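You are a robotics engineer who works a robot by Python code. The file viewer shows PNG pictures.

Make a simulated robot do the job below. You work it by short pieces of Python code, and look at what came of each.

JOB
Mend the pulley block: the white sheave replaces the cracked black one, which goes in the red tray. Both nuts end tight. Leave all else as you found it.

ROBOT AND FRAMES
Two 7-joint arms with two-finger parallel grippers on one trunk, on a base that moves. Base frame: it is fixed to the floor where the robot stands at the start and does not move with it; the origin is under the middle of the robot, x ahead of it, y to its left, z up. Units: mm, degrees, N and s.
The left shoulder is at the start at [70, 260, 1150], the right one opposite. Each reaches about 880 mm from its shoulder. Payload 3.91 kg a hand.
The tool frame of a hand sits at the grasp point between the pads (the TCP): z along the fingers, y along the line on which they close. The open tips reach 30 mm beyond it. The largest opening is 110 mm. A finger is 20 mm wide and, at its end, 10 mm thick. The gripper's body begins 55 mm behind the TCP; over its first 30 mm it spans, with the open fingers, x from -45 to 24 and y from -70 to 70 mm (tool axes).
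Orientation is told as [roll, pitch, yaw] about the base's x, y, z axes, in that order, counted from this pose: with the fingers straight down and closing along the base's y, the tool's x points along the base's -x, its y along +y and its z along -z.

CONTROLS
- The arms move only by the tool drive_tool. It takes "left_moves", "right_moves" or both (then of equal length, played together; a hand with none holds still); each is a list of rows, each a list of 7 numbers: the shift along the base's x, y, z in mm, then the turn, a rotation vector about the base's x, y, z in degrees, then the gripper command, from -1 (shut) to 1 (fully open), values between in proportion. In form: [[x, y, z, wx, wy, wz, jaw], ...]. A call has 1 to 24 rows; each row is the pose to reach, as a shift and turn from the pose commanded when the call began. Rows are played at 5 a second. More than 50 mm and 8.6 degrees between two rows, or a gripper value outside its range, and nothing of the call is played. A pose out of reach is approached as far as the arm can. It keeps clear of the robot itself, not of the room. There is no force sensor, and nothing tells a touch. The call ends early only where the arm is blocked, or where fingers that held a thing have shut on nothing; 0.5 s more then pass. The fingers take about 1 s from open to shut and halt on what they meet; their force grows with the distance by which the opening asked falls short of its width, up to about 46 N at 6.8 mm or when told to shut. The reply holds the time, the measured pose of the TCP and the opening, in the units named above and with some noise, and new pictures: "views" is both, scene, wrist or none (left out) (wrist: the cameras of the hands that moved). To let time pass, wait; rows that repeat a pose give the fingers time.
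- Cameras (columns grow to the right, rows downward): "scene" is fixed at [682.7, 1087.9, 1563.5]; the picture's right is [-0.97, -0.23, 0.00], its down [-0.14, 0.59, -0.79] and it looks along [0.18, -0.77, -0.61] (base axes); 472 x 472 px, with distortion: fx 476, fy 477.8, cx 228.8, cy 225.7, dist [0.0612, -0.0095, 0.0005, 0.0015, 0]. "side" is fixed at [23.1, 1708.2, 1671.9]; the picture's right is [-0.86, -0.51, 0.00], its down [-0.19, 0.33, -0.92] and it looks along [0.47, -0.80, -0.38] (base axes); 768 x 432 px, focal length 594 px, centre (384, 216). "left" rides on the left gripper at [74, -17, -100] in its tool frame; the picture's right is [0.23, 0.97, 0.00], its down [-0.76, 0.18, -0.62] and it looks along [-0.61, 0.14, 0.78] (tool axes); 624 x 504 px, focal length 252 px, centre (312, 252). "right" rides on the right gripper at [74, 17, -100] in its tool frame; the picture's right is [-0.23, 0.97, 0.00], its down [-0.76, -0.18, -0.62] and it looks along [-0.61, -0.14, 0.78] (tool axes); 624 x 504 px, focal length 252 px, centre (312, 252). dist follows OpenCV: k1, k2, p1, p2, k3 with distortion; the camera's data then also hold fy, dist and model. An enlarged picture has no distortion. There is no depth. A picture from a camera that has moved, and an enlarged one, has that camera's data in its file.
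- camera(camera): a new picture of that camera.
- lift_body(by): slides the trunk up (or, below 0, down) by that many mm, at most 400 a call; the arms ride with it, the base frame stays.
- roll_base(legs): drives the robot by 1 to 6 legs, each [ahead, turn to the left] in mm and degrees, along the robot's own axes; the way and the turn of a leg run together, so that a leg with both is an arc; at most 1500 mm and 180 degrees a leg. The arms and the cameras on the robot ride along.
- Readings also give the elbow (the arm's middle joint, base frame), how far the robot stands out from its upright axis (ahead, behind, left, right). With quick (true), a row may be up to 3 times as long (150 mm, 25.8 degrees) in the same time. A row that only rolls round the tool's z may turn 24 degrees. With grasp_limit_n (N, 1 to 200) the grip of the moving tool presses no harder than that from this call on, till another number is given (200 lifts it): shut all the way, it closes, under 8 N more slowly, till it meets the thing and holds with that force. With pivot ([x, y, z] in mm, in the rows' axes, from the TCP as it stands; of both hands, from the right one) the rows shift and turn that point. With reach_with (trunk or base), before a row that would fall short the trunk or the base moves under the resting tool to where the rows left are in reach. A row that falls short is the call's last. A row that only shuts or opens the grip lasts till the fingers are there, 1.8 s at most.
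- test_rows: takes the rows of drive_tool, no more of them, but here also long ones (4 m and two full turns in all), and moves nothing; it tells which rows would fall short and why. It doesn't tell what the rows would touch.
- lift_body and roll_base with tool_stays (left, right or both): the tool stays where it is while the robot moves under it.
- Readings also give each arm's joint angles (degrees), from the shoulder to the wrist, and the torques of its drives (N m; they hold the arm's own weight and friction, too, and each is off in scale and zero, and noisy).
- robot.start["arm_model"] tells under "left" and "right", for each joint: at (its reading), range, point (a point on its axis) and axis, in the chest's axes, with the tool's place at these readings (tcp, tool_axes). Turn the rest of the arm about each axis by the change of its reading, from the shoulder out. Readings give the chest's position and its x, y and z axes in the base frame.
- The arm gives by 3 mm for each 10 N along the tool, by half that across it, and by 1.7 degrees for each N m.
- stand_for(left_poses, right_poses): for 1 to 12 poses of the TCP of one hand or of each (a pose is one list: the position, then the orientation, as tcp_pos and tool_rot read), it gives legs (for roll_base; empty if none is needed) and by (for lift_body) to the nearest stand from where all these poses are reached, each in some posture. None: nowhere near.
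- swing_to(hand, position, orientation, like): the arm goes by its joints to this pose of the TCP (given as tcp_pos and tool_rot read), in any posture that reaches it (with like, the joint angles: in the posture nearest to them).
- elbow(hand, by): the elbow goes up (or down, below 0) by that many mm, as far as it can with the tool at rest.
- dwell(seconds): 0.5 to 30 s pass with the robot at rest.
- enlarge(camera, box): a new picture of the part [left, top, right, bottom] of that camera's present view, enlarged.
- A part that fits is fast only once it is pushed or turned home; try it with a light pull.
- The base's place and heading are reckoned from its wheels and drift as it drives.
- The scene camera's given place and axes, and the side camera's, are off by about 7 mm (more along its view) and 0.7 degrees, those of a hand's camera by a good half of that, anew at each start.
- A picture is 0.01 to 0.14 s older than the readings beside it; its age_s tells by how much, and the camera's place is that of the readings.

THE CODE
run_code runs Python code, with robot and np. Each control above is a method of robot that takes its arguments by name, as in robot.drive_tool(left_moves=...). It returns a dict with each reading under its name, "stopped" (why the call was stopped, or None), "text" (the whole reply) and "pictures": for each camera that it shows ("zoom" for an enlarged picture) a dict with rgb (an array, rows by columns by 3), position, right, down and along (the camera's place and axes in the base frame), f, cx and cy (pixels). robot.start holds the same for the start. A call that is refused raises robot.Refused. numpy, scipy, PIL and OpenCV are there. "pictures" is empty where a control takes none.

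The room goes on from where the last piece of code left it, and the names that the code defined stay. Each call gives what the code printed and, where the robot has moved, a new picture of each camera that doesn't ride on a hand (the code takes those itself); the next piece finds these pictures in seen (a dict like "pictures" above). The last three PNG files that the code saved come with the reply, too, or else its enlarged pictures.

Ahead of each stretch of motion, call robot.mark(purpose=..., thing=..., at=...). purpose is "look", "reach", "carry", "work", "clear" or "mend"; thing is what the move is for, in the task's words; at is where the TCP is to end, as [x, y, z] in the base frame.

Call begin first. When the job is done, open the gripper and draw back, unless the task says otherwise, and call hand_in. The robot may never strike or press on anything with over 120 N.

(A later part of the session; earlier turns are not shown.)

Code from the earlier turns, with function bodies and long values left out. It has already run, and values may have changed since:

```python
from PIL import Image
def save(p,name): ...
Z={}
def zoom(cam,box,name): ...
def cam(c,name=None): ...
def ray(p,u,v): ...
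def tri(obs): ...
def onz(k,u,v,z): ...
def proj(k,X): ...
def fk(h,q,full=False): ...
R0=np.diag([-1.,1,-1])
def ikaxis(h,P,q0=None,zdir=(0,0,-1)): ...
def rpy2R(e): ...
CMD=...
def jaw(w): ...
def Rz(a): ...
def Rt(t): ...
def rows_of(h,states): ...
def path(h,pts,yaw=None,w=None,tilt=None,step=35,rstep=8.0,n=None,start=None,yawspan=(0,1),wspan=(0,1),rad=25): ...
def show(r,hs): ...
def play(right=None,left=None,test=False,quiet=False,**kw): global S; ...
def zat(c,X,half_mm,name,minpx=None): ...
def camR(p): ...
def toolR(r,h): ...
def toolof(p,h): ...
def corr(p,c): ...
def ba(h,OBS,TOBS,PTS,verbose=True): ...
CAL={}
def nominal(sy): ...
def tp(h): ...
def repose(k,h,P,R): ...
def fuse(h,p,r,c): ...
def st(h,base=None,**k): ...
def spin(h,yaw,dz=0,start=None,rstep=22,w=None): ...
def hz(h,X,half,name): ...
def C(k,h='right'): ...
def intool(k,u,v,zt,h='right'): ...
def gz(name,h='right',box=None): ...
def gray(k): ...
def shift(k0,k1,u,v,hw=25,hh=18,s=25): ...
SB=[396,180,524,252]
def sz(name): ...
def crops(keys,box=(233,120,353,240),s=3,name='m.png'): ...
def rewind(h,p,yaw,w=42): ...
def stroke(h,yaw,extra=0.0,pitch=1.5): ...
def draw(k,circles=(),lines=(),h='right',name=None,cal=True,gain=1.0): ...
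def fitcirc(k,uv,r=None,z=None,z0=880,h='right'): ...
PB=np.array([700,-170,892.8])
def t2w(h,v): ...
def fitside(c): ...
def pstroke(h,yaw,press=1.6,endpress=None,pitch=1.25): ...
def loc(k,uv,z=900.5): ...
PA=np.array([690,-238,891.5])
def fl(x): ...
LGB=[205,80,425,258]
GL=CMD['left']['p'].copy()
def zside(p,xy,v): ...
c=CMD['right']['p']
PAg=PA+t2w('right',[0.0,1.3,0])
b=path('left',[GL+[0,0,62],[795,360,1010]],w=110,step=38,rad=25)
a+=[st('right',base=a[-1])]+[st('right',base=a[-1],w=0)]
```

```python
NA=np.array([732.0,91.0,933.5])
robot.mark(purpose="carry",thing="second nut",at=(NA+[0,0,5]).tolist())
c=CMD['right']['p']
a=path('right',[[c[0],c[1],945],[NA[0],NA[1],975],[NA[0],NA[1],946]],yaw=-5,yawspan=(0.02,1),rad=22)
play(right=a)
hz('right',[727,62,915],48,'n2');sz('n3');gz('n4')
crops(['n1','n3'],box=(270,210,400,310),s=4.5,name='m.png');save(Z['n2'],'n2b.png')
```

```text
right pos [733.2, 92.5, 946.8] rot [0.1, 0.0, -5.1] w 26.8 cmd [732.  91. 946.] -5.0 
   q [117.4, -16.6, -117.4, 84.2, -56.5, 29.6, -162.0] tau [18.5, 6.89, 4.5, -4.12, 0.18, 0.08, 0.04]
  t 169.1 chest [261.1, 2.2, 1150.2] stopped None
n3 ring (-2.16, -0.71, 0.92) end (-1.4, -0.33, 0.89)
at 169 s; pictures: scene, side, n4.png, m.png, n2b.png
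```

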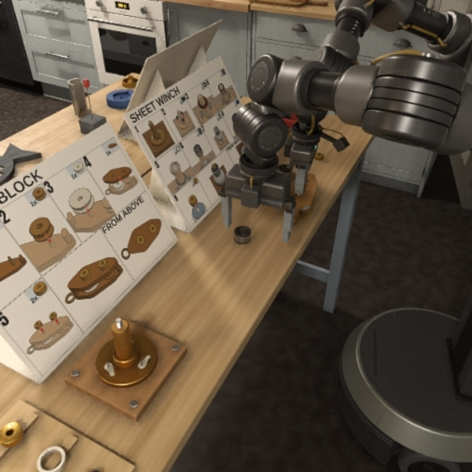

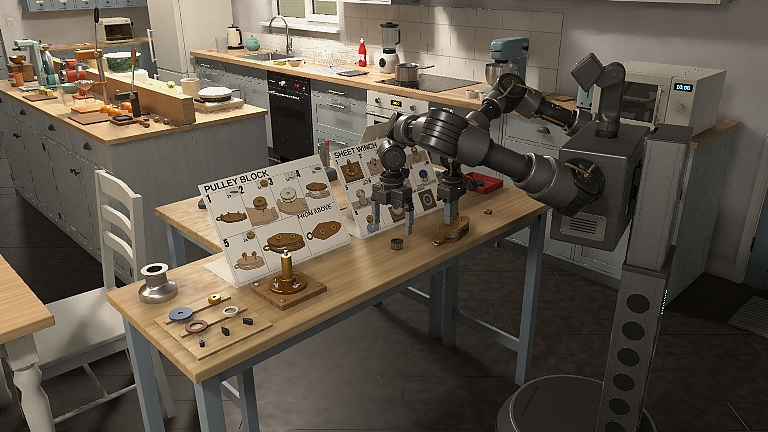

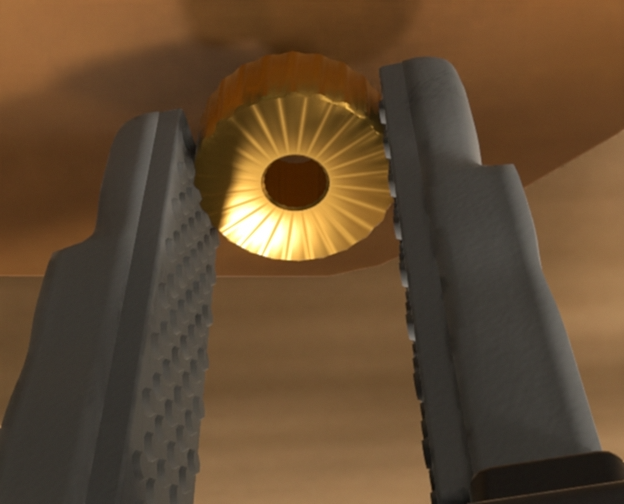

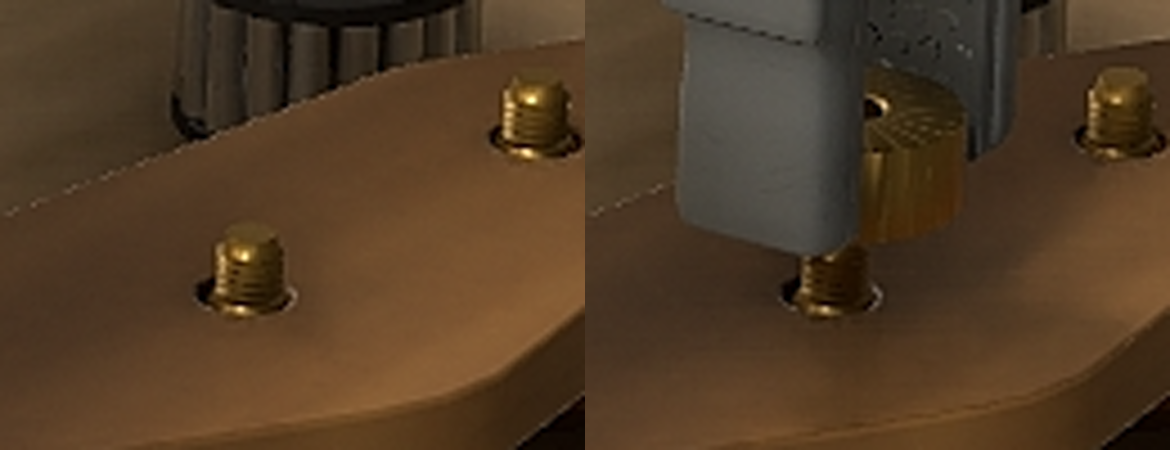

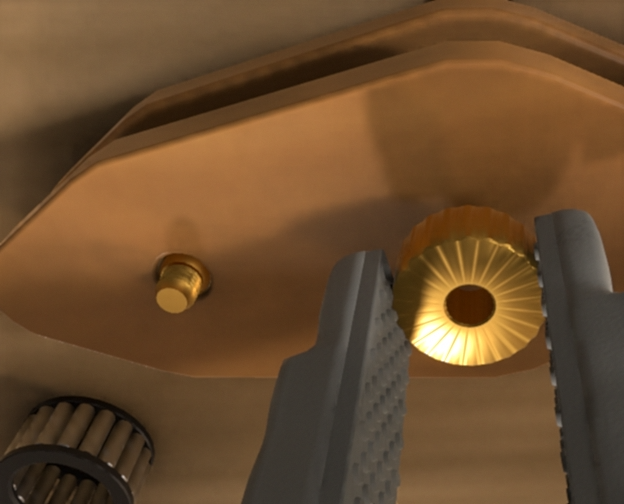

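```python
eB=intool('n2',171.5,300,36.6);en=intool('n2',470.5,305.5,20)
wB=t2w('right',eB);wn=t2w('right',en)
sd=C('n1','side')
a_=onz(sd,270+251/4.5-0.4,210+231/4.5-0.4,909.3);b_=onz(sd,270+538/4.5-0.4,210+78/4.5-0.4,909.3)
print(wB,wn,a_,b_,np.linalg.norm(a_-b_))
lat=np.array([-0.916,-0.401])
dl=(a_-b_)[:2]@lat;dv=np.sqrt(61.5**2-dl**2);AB=dl*lat+dv*np.array([-0.401,0.916]);print(AB,np.degrees(np.arctan2(AB[1],AB[0])))
err=wB[:2]+AB-wn[:2];print('stud-nut',err,err@lat)
```

```text
[ -9.72503551 -59.86330266 -36.6       ] [ -0.28304193   0.26566829 -20.        ] [732.79137396  90.62399803 909.3       ] [722.38032919  29.65208941 909.3       ] 61.854373276474305
[10.57772334 60.57904677] 80.09542262426666
stud-nut [1.13572976 0.45007582] -1.2208088662368914
at 169 s; pictures: none, as the robot has not moved
```

```python
NA=NA+[0.9,0.35,0]
robot.mark(purpose="carry",thing="second nut",at=(NA+[0,0,3.8]).tolist())
a=[st('right',p=NA+[0,0,10.5])]
a+=path('right',[NA+[0,0,3.8]],step=2.5,start=a[-1])
play(right=a)
gz('n5');sz('n6')
crops(['y9','n4','n5']);crops(['n3','n6'],box=(270,210,400,310),s=4.5,name='m2.png')
```

```text
right pos [735.1, 92.5, 939.2] rot [-0.1, 0.1, -5.2] w 26.8 cmd [732.9  91.4 937.3] -5.0 
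   q [116.6, -17.1, -118.1, 83.5, -56.4, 29.2, -162.1] tau [17.91, 5.98, 4.42, -3.58, 0.5, -0.07, 0.02]
  t 170.1 chest [261.1, 1.8, 1150.3] stopped None
n6 ring (-3.57, -1.26, 0.92) end (-2.99, -0.92, 0.87)
at 170 s; pictures: scene, side, n6.png, m.png, m2.png
```

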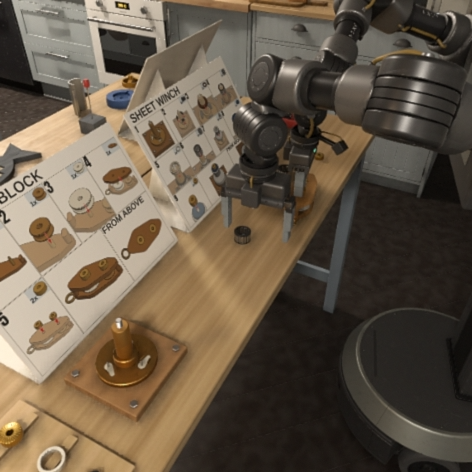

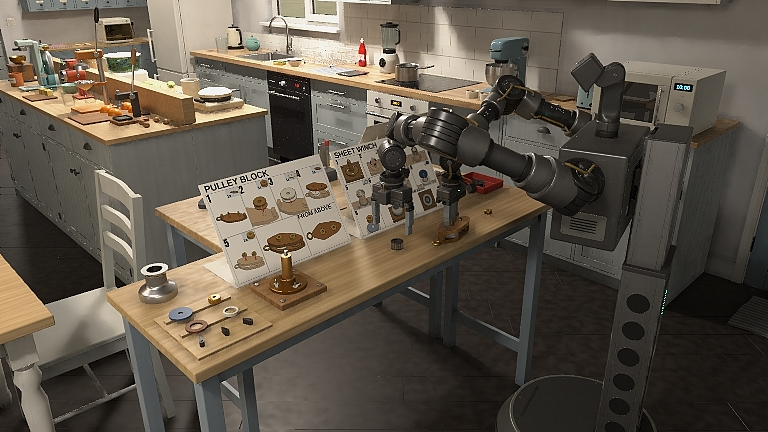

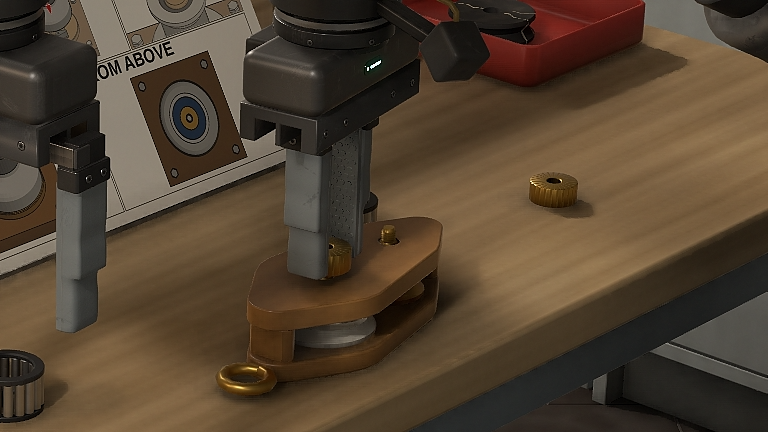

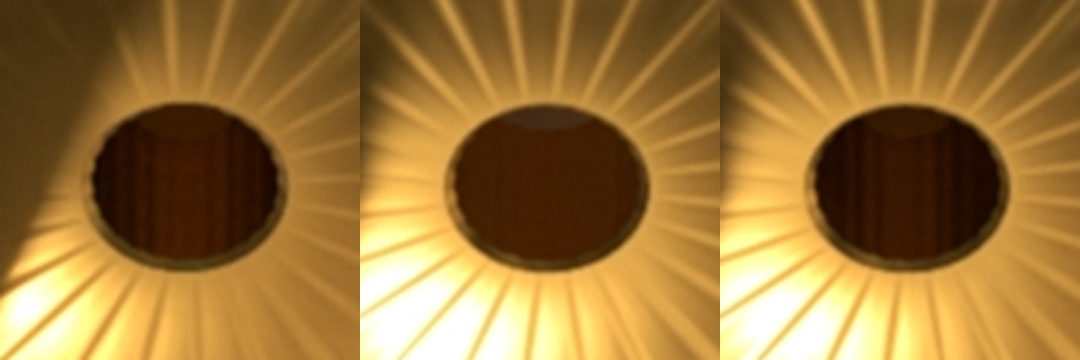

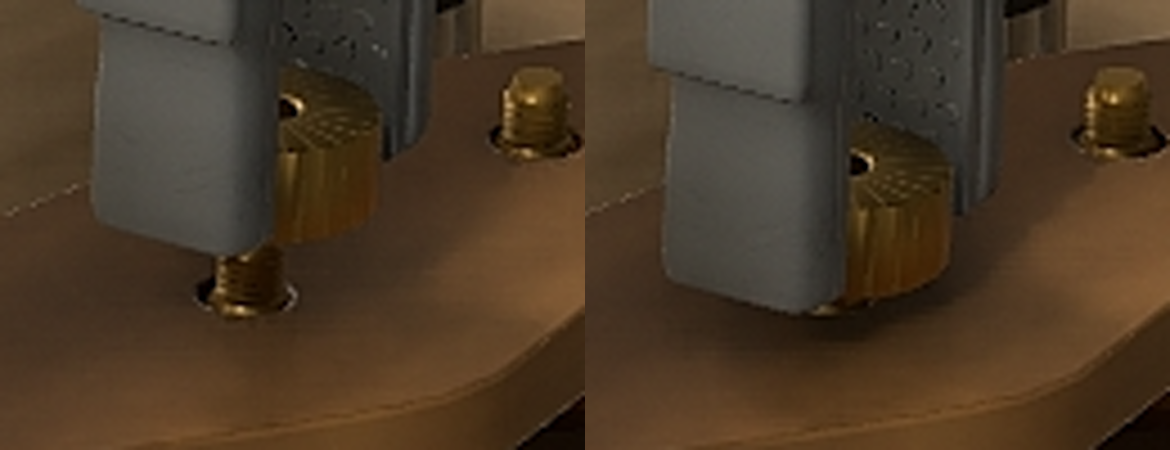

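```python
robot.mark(purpose="work",thing="second nut",at=NA.tolist())
play(right=spin('right',-338,dz=-1.3,rstep=20))
gz('o0');sz('o1')
crops(['n5','o0','y4'])
```

```text
right pos [735.6, 92.3, 938.6] rot [-0.2, 0.2, 21.8] w 26.8 cmd [732.9  91.4 936. ] -338.0 
   q [107.0, -14.9, -104.0, 78.7, -75.2, 19.8, 162.1] tau [16.97, 2.91, 4.7, -2.62, 0.22, -0.08, 0.08]
  t 174.3 chest [260.3, 1.4, 1149.3] stopped None
o1 ring (-3.9, -1.01, 0.94) end (-3.29, -0.66, 0.89)
at 174 s; pictures: scene, side, o0.png, o1.png, m.png
```

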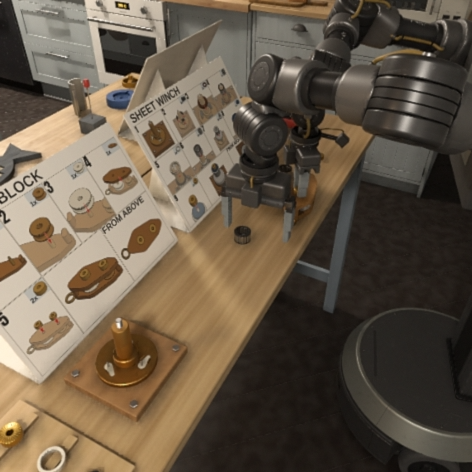

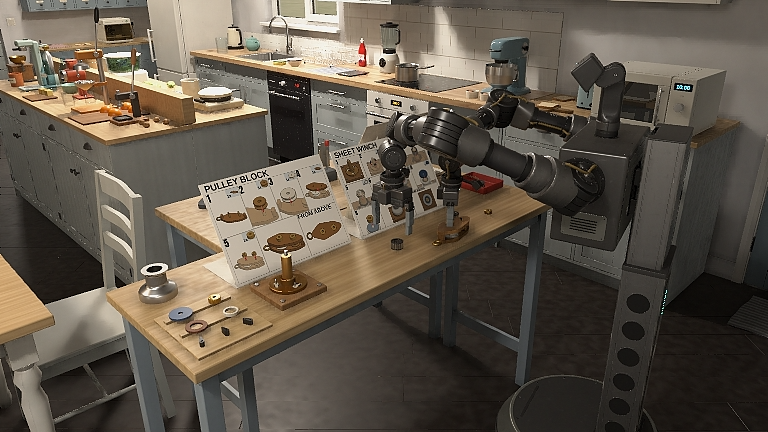

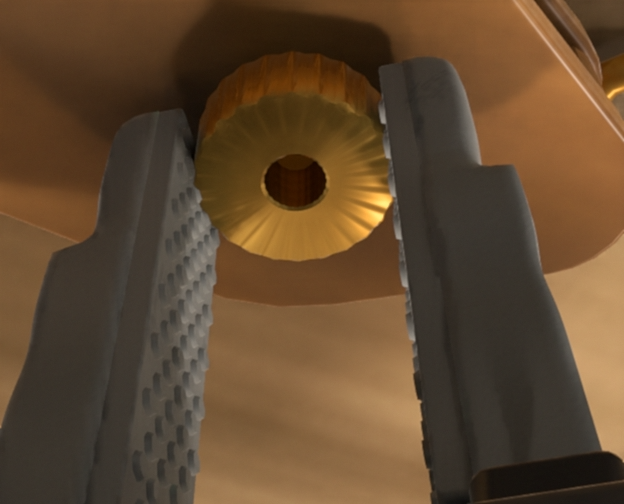

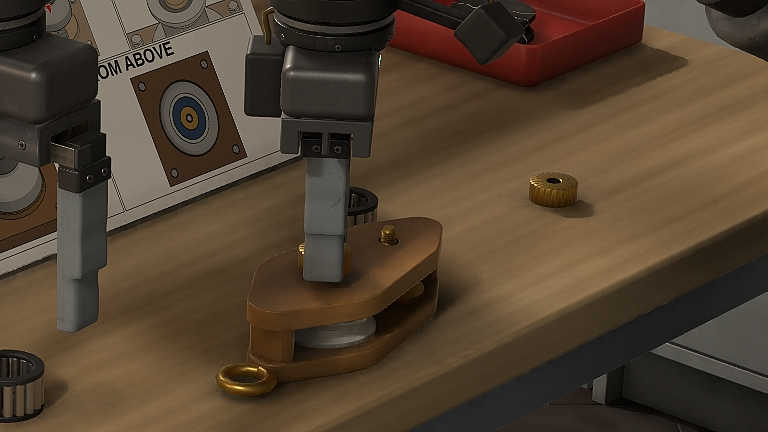

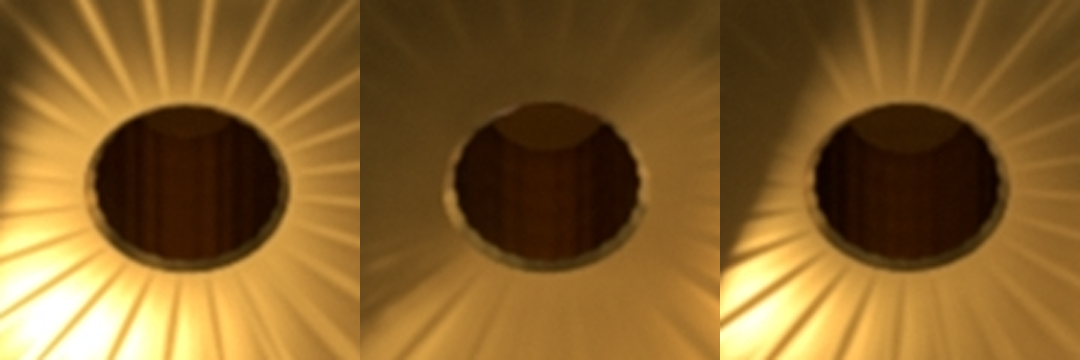

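```python
def rew(h,z,yaw,w=42):
    a=[st(h,w=w)]
    b=spin(h,yaw,dz=z-CMD[h]['p'][2],start=a[-1],rstep=23)
    return play(**{h:a+b+[st(h,base=b[-1],w=0)]},quiet=True)
REM=1107
robot.mark(purpose="work",thing="second nut",at=NA.tolist())
for i in range(2):
    rew('right',933.7+REM/360*1.25,0)
    gz(f'oa{i}')
    play(right=pstroke('right',-339,press=2.0));REM-=339
    gz(f'ob{i}');sz(f'os{i}')
    d=shift('o1',f'os{i}',246,380,32,22)
    if d is None or abs(d[0])>10: print('block moved');break
crops(['o0']+[k for k in ('ob0','ob1') if k in Z]+['x2'])
```

```text
right pos [736.1, 92.2, 936.7] rot [0.0, 0.0, 20.8] w 26.8 cmd [732.9  91.4 934.4] -339.0 
   q [106.4, -14.7, -103.5, 78.8, -75.5, 18.9, 162.9] tau [16.93, 2.04, 4.44, -1.66, -0.07, 0.42, 0.06]
  t 183.3 chest [260.7, 1.6, 1149.5] stopped None
os0 ring (-5.26, -1.0, 0.93) end (-4.39, -0.6, 0.88)
right pos [735.7, 93.5, 934.7] rot [-0.1, -0.1, 21.5] w 25.8 cmd [732.9  91.4 933.2] -339.0 
   q [108.1, -15.0, -106.0, 79.7, -72.5, 20.8, 163.6] tau [16.74, 2.75, 4.02, -1.78, -0.26, 0.56, 0.06]
  t 192.5 chest [263.2, 0.8, 1149.2] stopped None
os1 ring (-4.68, -0.96, 0.93) end (-3.6, -0.42, 0.88)
at 192 s; pictures: scene, side, ob1.png, os1.png, m.png
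```

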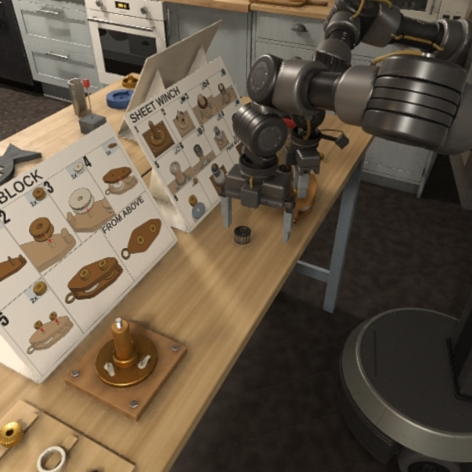

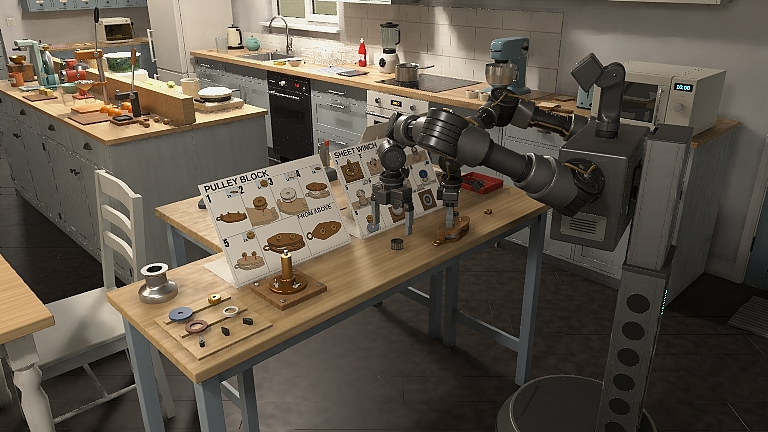

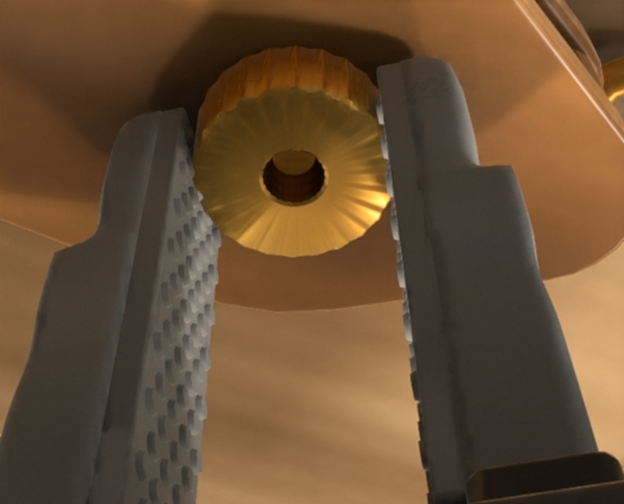

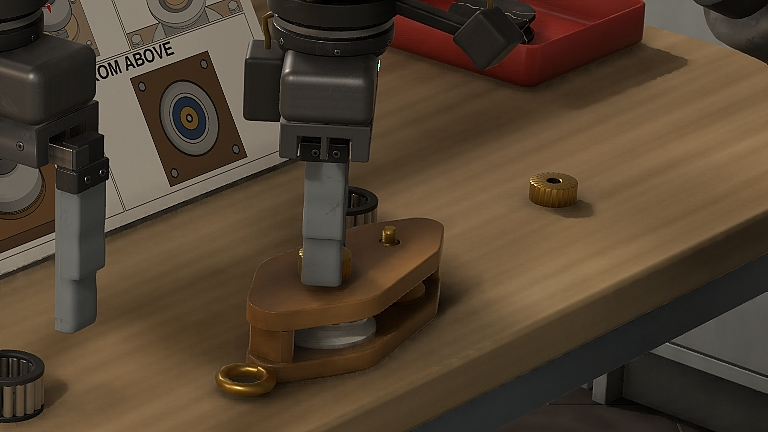

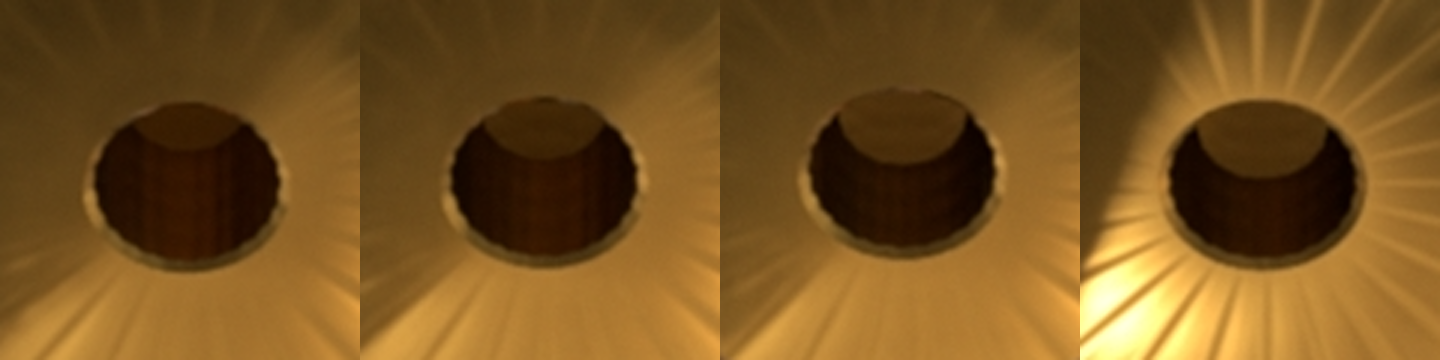

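```python
robot.mark(purpose="work",thing="second nut",at=NA.tolist())
rew('right',933.7+REM/360*1.25,0)
play(right=pstroke('right',-339,press=2.0));REM-=339
gz('ob2');sz('os2')
crops(['ob1','ob2','q1'])
```

```text
right pos [735.0, 92.4, 934.3] rot [0.0, 0.4, 21.3] w 26.8 cmd [732.9  91.4 932. ] -339.0 
   q [107.4, -15.0, -105.8, 79.1, -73.1, 20.6, 163.1] tau [17.58, 3.32, 4.32, -3.57, 0.22, -0.61, 0.02]
  t 202.2 chest [260.1, -0.0, 1150.1] stopped None
os2 ring (-4.34, -1.19, 0.92) end (-3.8, -0.85, 0.88)
at 202 s; pictures: scene, side, ob2.png, os2.png, m.png
```

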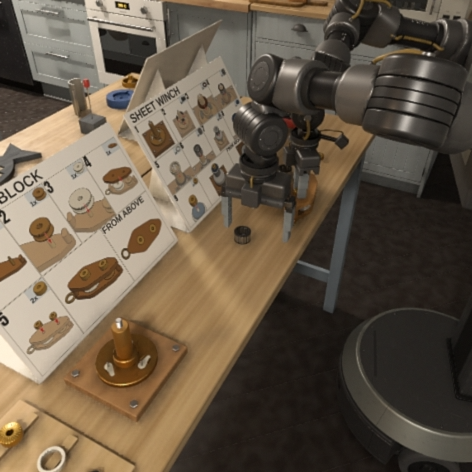

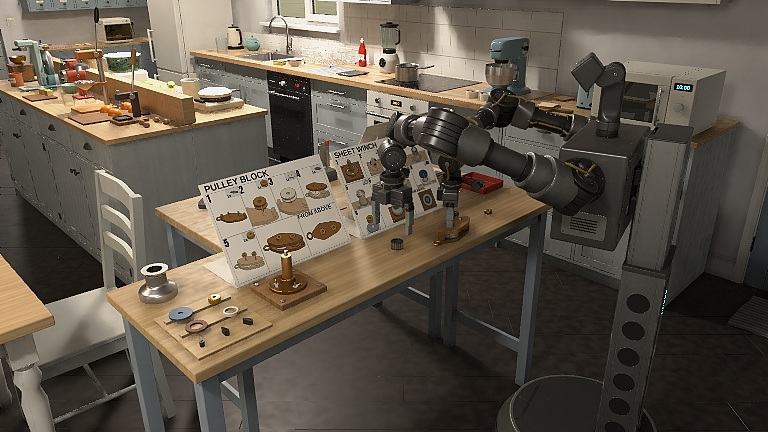

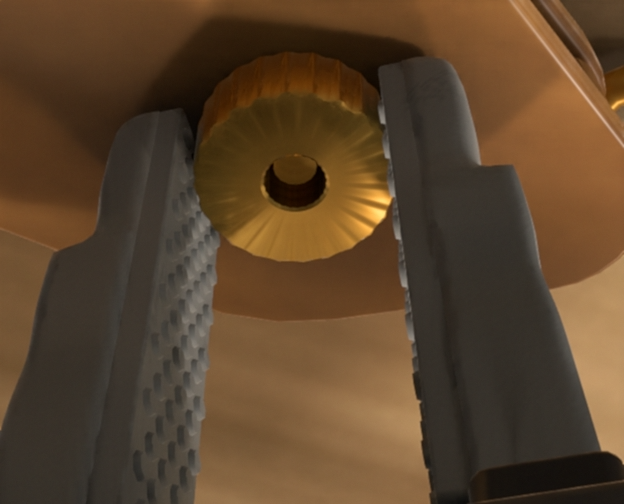

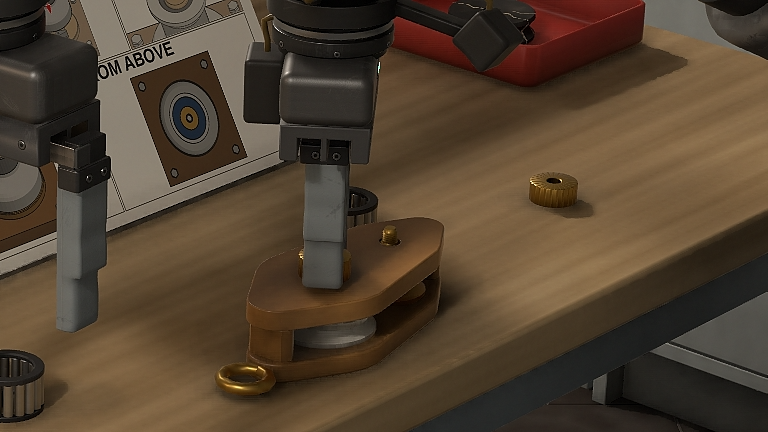

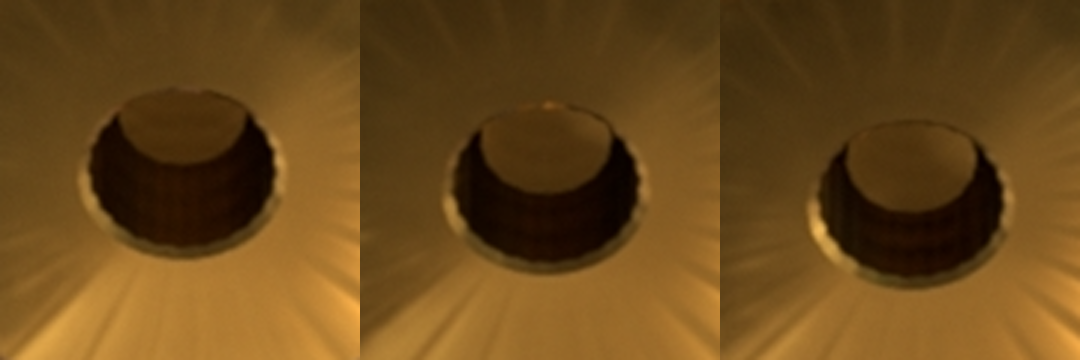

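```python
def tighten(tag,first,press=4.5,stepdeg=12,maxn=8,lim=3.0):
    h='right';zoom('side',SB,tag+'_0');d0=shift('v4',tag+'_0',250,380,32,22);u=int(round(250+d0[0]));v=int(round(380+d0[1]))
    a=[st(h,p=CMD[h]['p']-[0,0,press])];a+=spin(h,CMD[h]['yaw']-first,start=a[-1],rstep=14)
    for i in range(maxn):
        r=play(right=a,quiet=True);zoom('side',SB,tag+'_1');d=shift(tag+'_0',tag+'_1',u,v,32,22)
        print(i,CMD[h]['yaw'],'yaw',r['right_tool_rot'][2],'z',r['right_tcp_pos'][2],'w',r['right_grip_width'],'tau',r['right_joint torques'],'ring',d)
        if d is None or abs(d[0])>lim or abs(r['right_joint torques'][6])>0.7: break
        a=spin(h,CMD[h]['yaw']-stepdeg,rstep=7)
robot.mark(purpose="work",thing="second nut",at=NA.tolist())
rew('right',934.0,-165)
gz('oc0')
tighten('tA',72)
gz('oc1');crops(['oc0','oc1','q1'])
```

```text
0 -237.0 yaw 123.3 z 934.2 w 26.2 tau [14.48, 2.71, 3.61, -1.73, 0.62, 0.04, 0.05] ring (-0.11, 0.07, 1.0)
1 -249.0 yaw 111.0 z 934.1 w 26.2 tau [15.37, 2.41, 3.67, -1.91, 0.47, 0.0, 0.06] ring (-0.12, 0.08, 1.0)
2 -261.0 yaw 99.6 z 934.0 w 26.2 tau [15.06, 2.48, 3.5, -2.13, 0.35, -0.08, 0.25] ring (-0.15, 0.08, 1.0)
3 -273.0 yaw 87.6 z 933.4 w 26.1 tau [15.57, 2.08, 3.03, -1.82, 0.13, 0.12, 0.35] ring (-4.78, -1.01, 0.98)
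at 210 s; pictures: scene, side, tA_1.png, oc1.png, m.png
```

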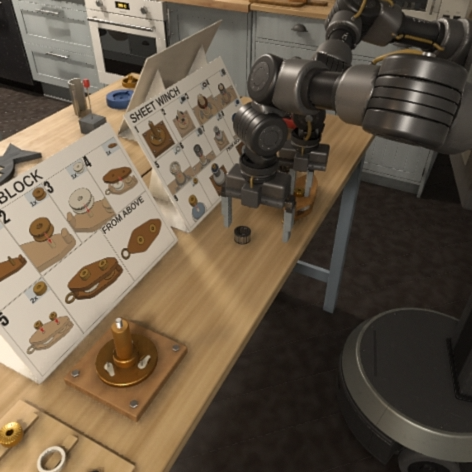

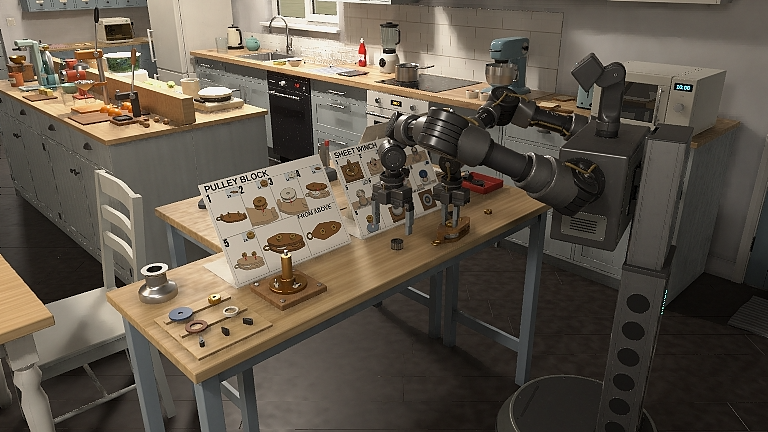

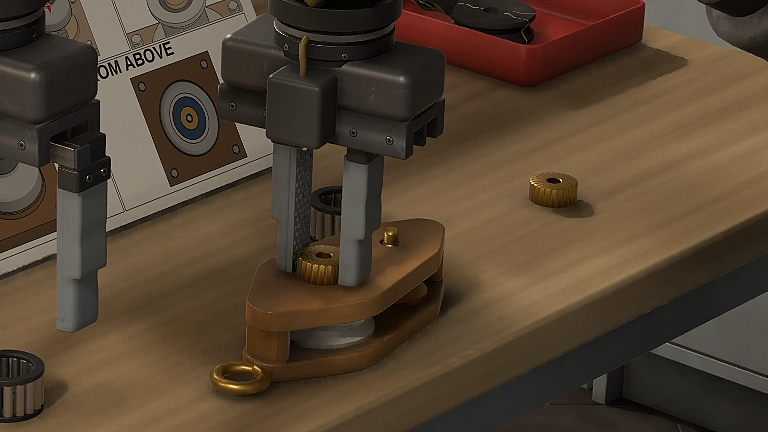

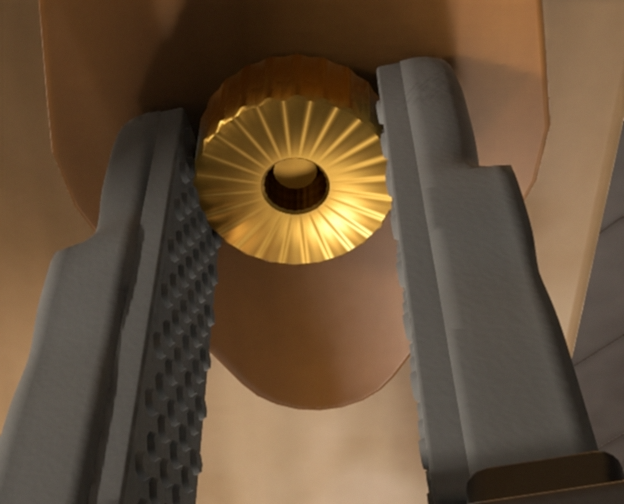

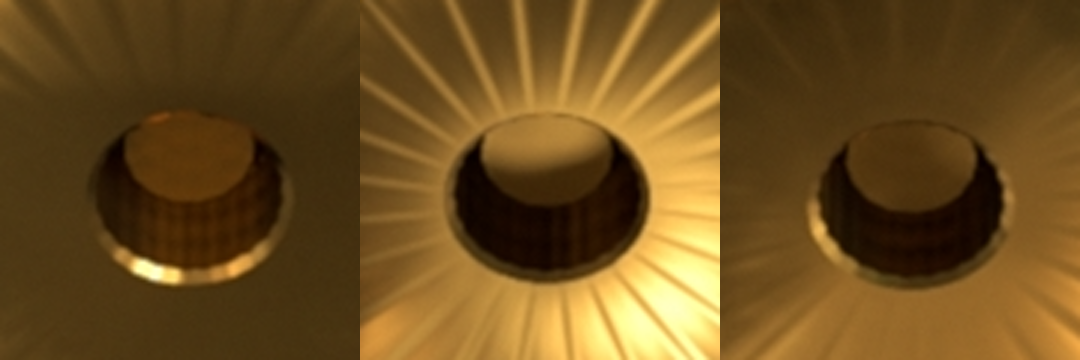

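```python
robot.mark(purpose="work",thing="second nut",at=NA.tolist())
tighten('tA2',8,press=5.0,stepdeg=8,maxn=1)
gz('oc2');crops(['oc1','oc2'],box=(183,60,403,280),s=2.6)
print(shift('oc1','oc2',296,110,60,16),shift('oc1','oc2',296,250,60,16),shift('oc1','oc2',310,395,80,22))
```

```text
0 -281.0 yaw 79.7 z 932.1 w 26.6 tau [12.03, 1.7, 1.32, -0.67, 0.1, 0.2, 0.34] ring (-0.12, -0.01, 1.0)
(-6.13, 7.05, 0.88) (5.65, 4.38, 0.84) None
at 211 s; pictures: scene, side, tA2_1.png, oc2.png, m.png
```

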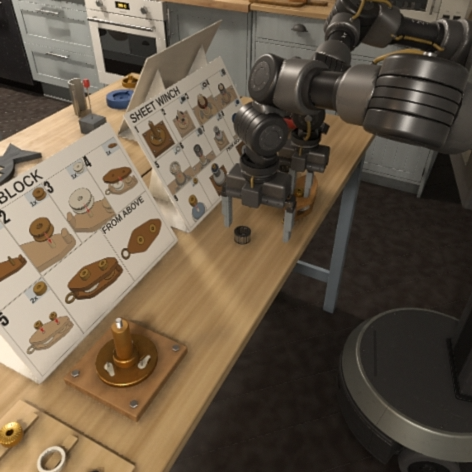

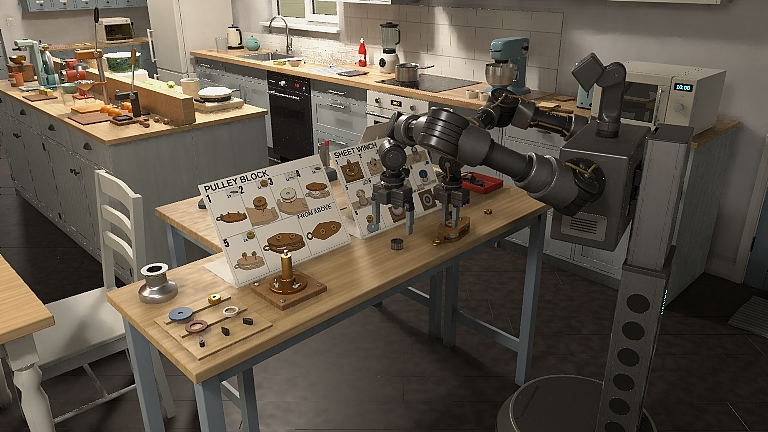

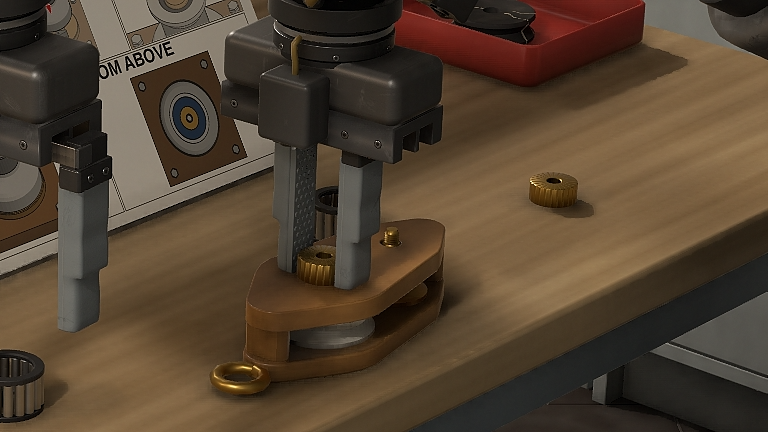

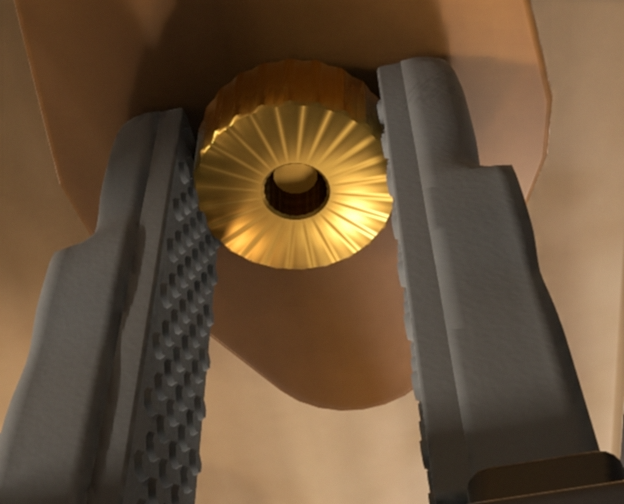

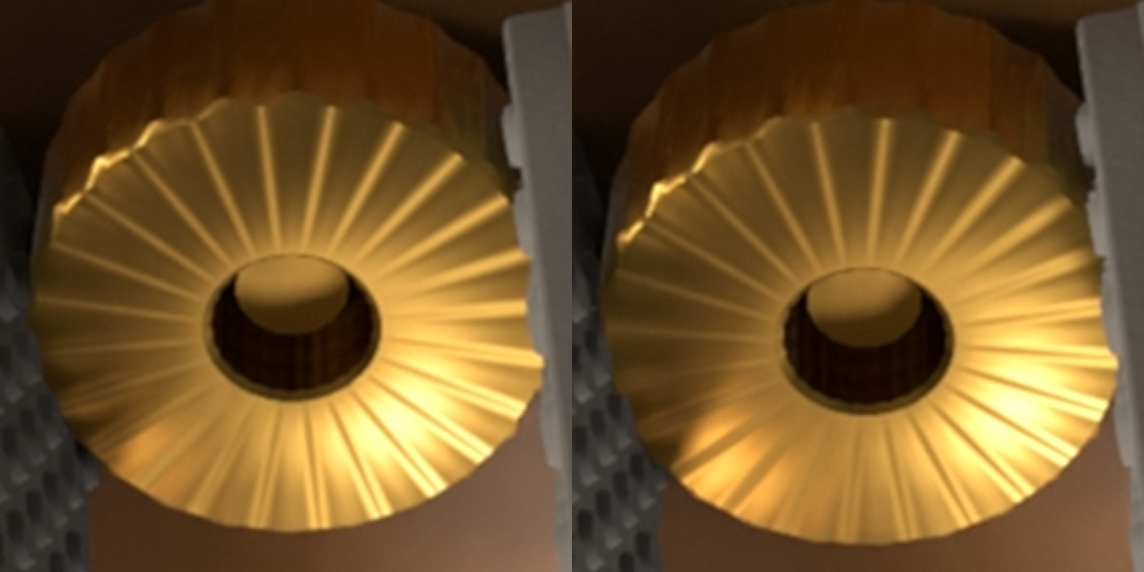

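```python
from scipy.ndimage import map_coordinates,gaussian_filter1d
def polar(k,u,v,zt=20,rr=np.linspace(6,15,90),h='right'):
    c=intool(k,u,v,zt);p=Z[k];P,T=toolof(p,h);q=corr(p,CAL[h]);t=np.radians(np.arange(0,360,0.25))
    X=c[None,None,:]+np.stack([rr[:,None]*np.cos(t),rr[:,None]*np.sin(t),0*rr[:,None]*t],-1)
    uv=proj(q,P+X@T.T);return map_coordinates(gray(k),[uv[...,1],uv[...,0]],order=1)
ims=[]
for k,u,v,zt in [('oc0',296.3,185.5,20),('oc1',295.5,185.2,19.8),('oc2',296.6,190.6,18.6)]:
    g=polar(k,u,v,zt);g=np.roll(g,720,1);hp=g/gaussian_filter1d(g,30,axis=1,mode='wrap');ims.append(np.clip(128+400*(hp-1),0,255))
    F=np.fft.rfft(hp[35:70].mean(0)-1);n=np.abs(F[15:40]).argmax()+15;print(k,n,np.degrees(np.angle(F[n]))/n,np.abs(F[n]))
Image.fromarray(np.repeat(np.vstack(ims),2,0).astype('uint8')).save('m.png')
```

```text
oc0 24 -1.6369218826293945 21.366777
oc1 24 -6.46280034383138 107.48267
oc2 24 -1.7928314208984375 65.759964
at 211 s; pictures: m.png
```

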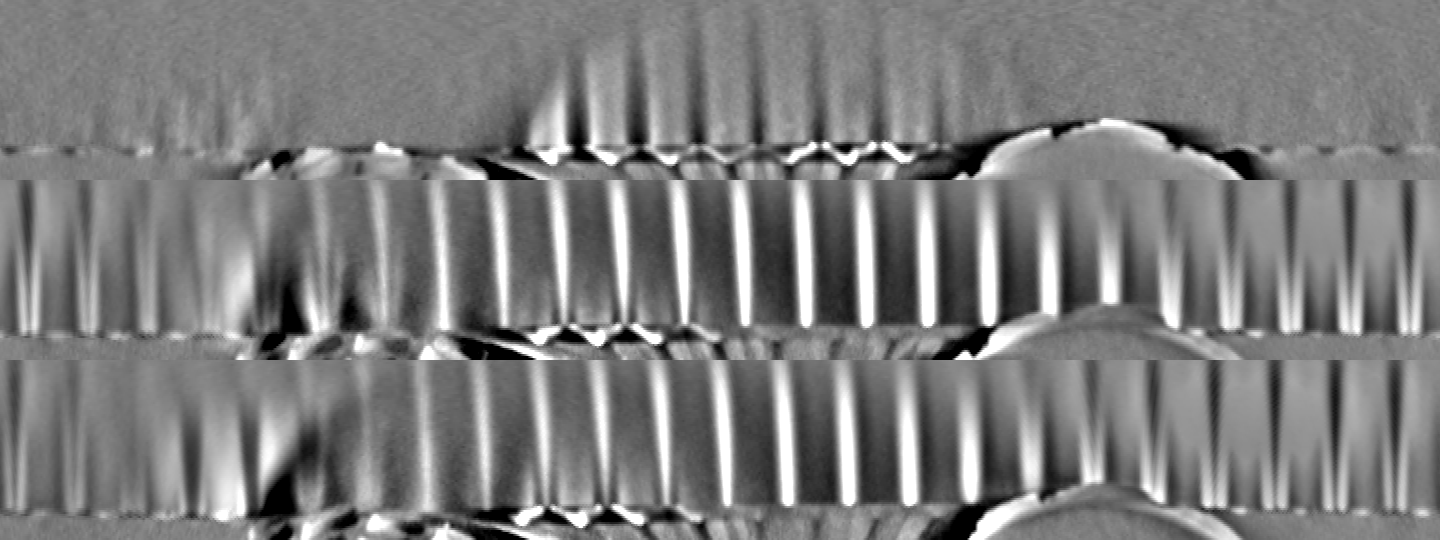

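```python
robot.mark(purpose="work",thing="second nut",at=NA.tolist())
tighten('tA3',9,press=-2.2,maxn=1)
gz('oc3');crops(['oc2','oc3'],box=(183,60,403,280),s=2.6)
def phase(k,u,v,zt=19):
    g=polar(k,u,v,zt);hp=g/gaussian_filter1d(g,30,axis=1,mode='wrap');F=np.fft.rfft(hp[35:70].mean(0)-1);return round(float(np.degrees(np.angle(F[24]))/24),2),round(float(abs(F[24])))
d=shift('oc2','oc3',297,191,40,36);print(d,phase('oc2',296.6,190.6),phase('oc3',296.6+d[0],190.6+d[1]))
print('studB',shift('tA3_0','tA3_1',392,237,14,14))
```

```text
0 -290.0 yaw 70.9 z 932.3 w 26.6 tau [13.24, 1.34, 2.8, -2.16, 0.21, 0.01, 0.44] ring (-10.96, -5.37, 0.95)
(0.4, 0.55, 0.99) (-1.78, 65) (0.0, 31)
studB (13.56, 4.68, 0.67)
at 212 s; pictures: scene, side, tA3_1.png, oc3.png, m.png
```

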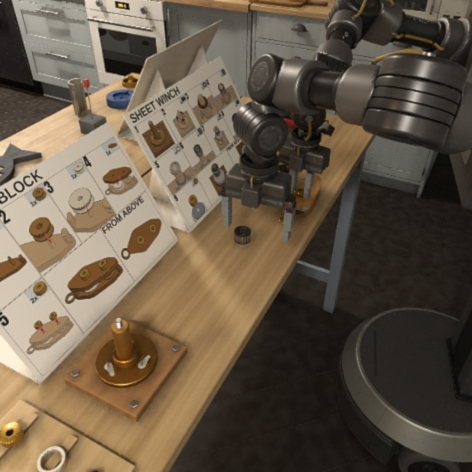

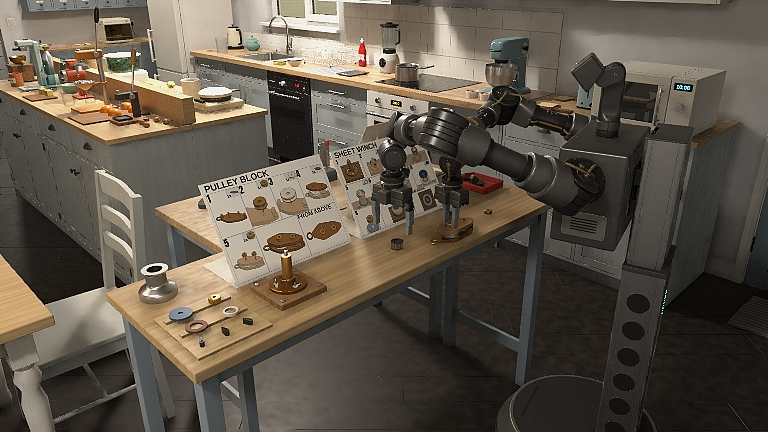

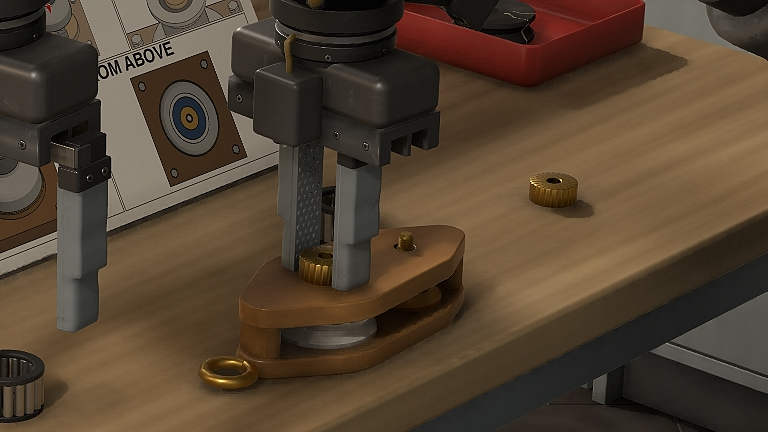

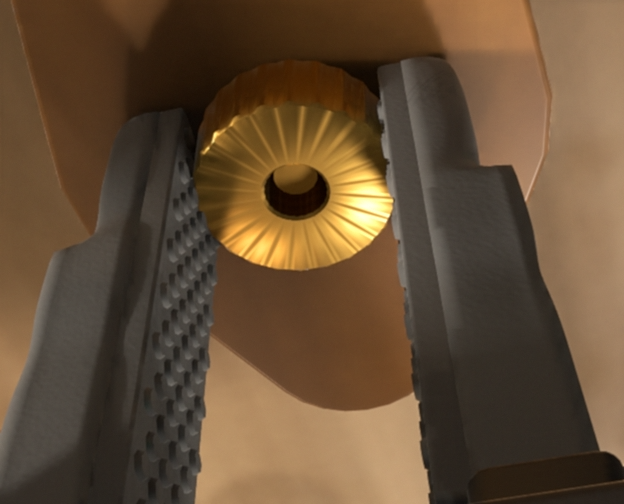

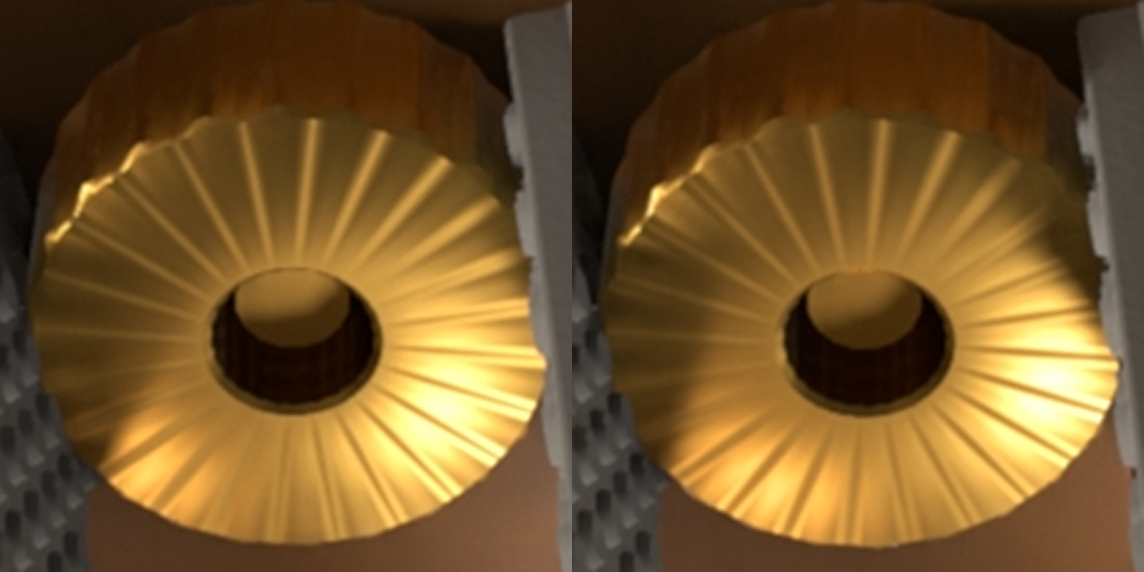

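```python
robot.mark(purpose="clear",thing="second nut",at=[NA[0],NA[1],970])
c=CMD['right']['p']
a=[st('right',p=[c[0],c[1],932.4])];a.append(st('right',base=a[-1],w=44))
play(right=a,quiet=True);gz('oc4')
PBg=PB+Rz(-155).apply(R0@[1.2,0,0]);PBg[2]=892
robot.mark(purpose="reach",thing="first nut",at=PBg.tolist())
play(right=path('right',[[c[0],c[1],975],[PBg[0],PBg[1],955],[PBg[0],PBg[1],912]],yaw=-158,yawspan=(0.03,1),rad=22))
gz('pb0');sz('pb1');crops(['oc3','oc4'],box=(183,60,403,280),s=2.6)
```

```text
right pos [704.0, -169.4, 913.1] rot [-0.1, 0.0, -158.0] w 44.4 cmd [ 701.1 -169.5  912. ] -158.0 
   q [117.7, 20.0, -125.5, 122.0, -55.4, 9.6, -15.7] tau [17.68, 0.04, 4.17, -2.35, 0.29, -0.07, 0.04]
  t 217.0 chest [261.9, 1.4, 1149.8] stopped None
pb1 ring (-21.96, -8.23, 0.91) end (-17.46, -5.06, 0.83)
at 217 s; pictures: scene, side, pb0.png, pb1.png, m.png
```

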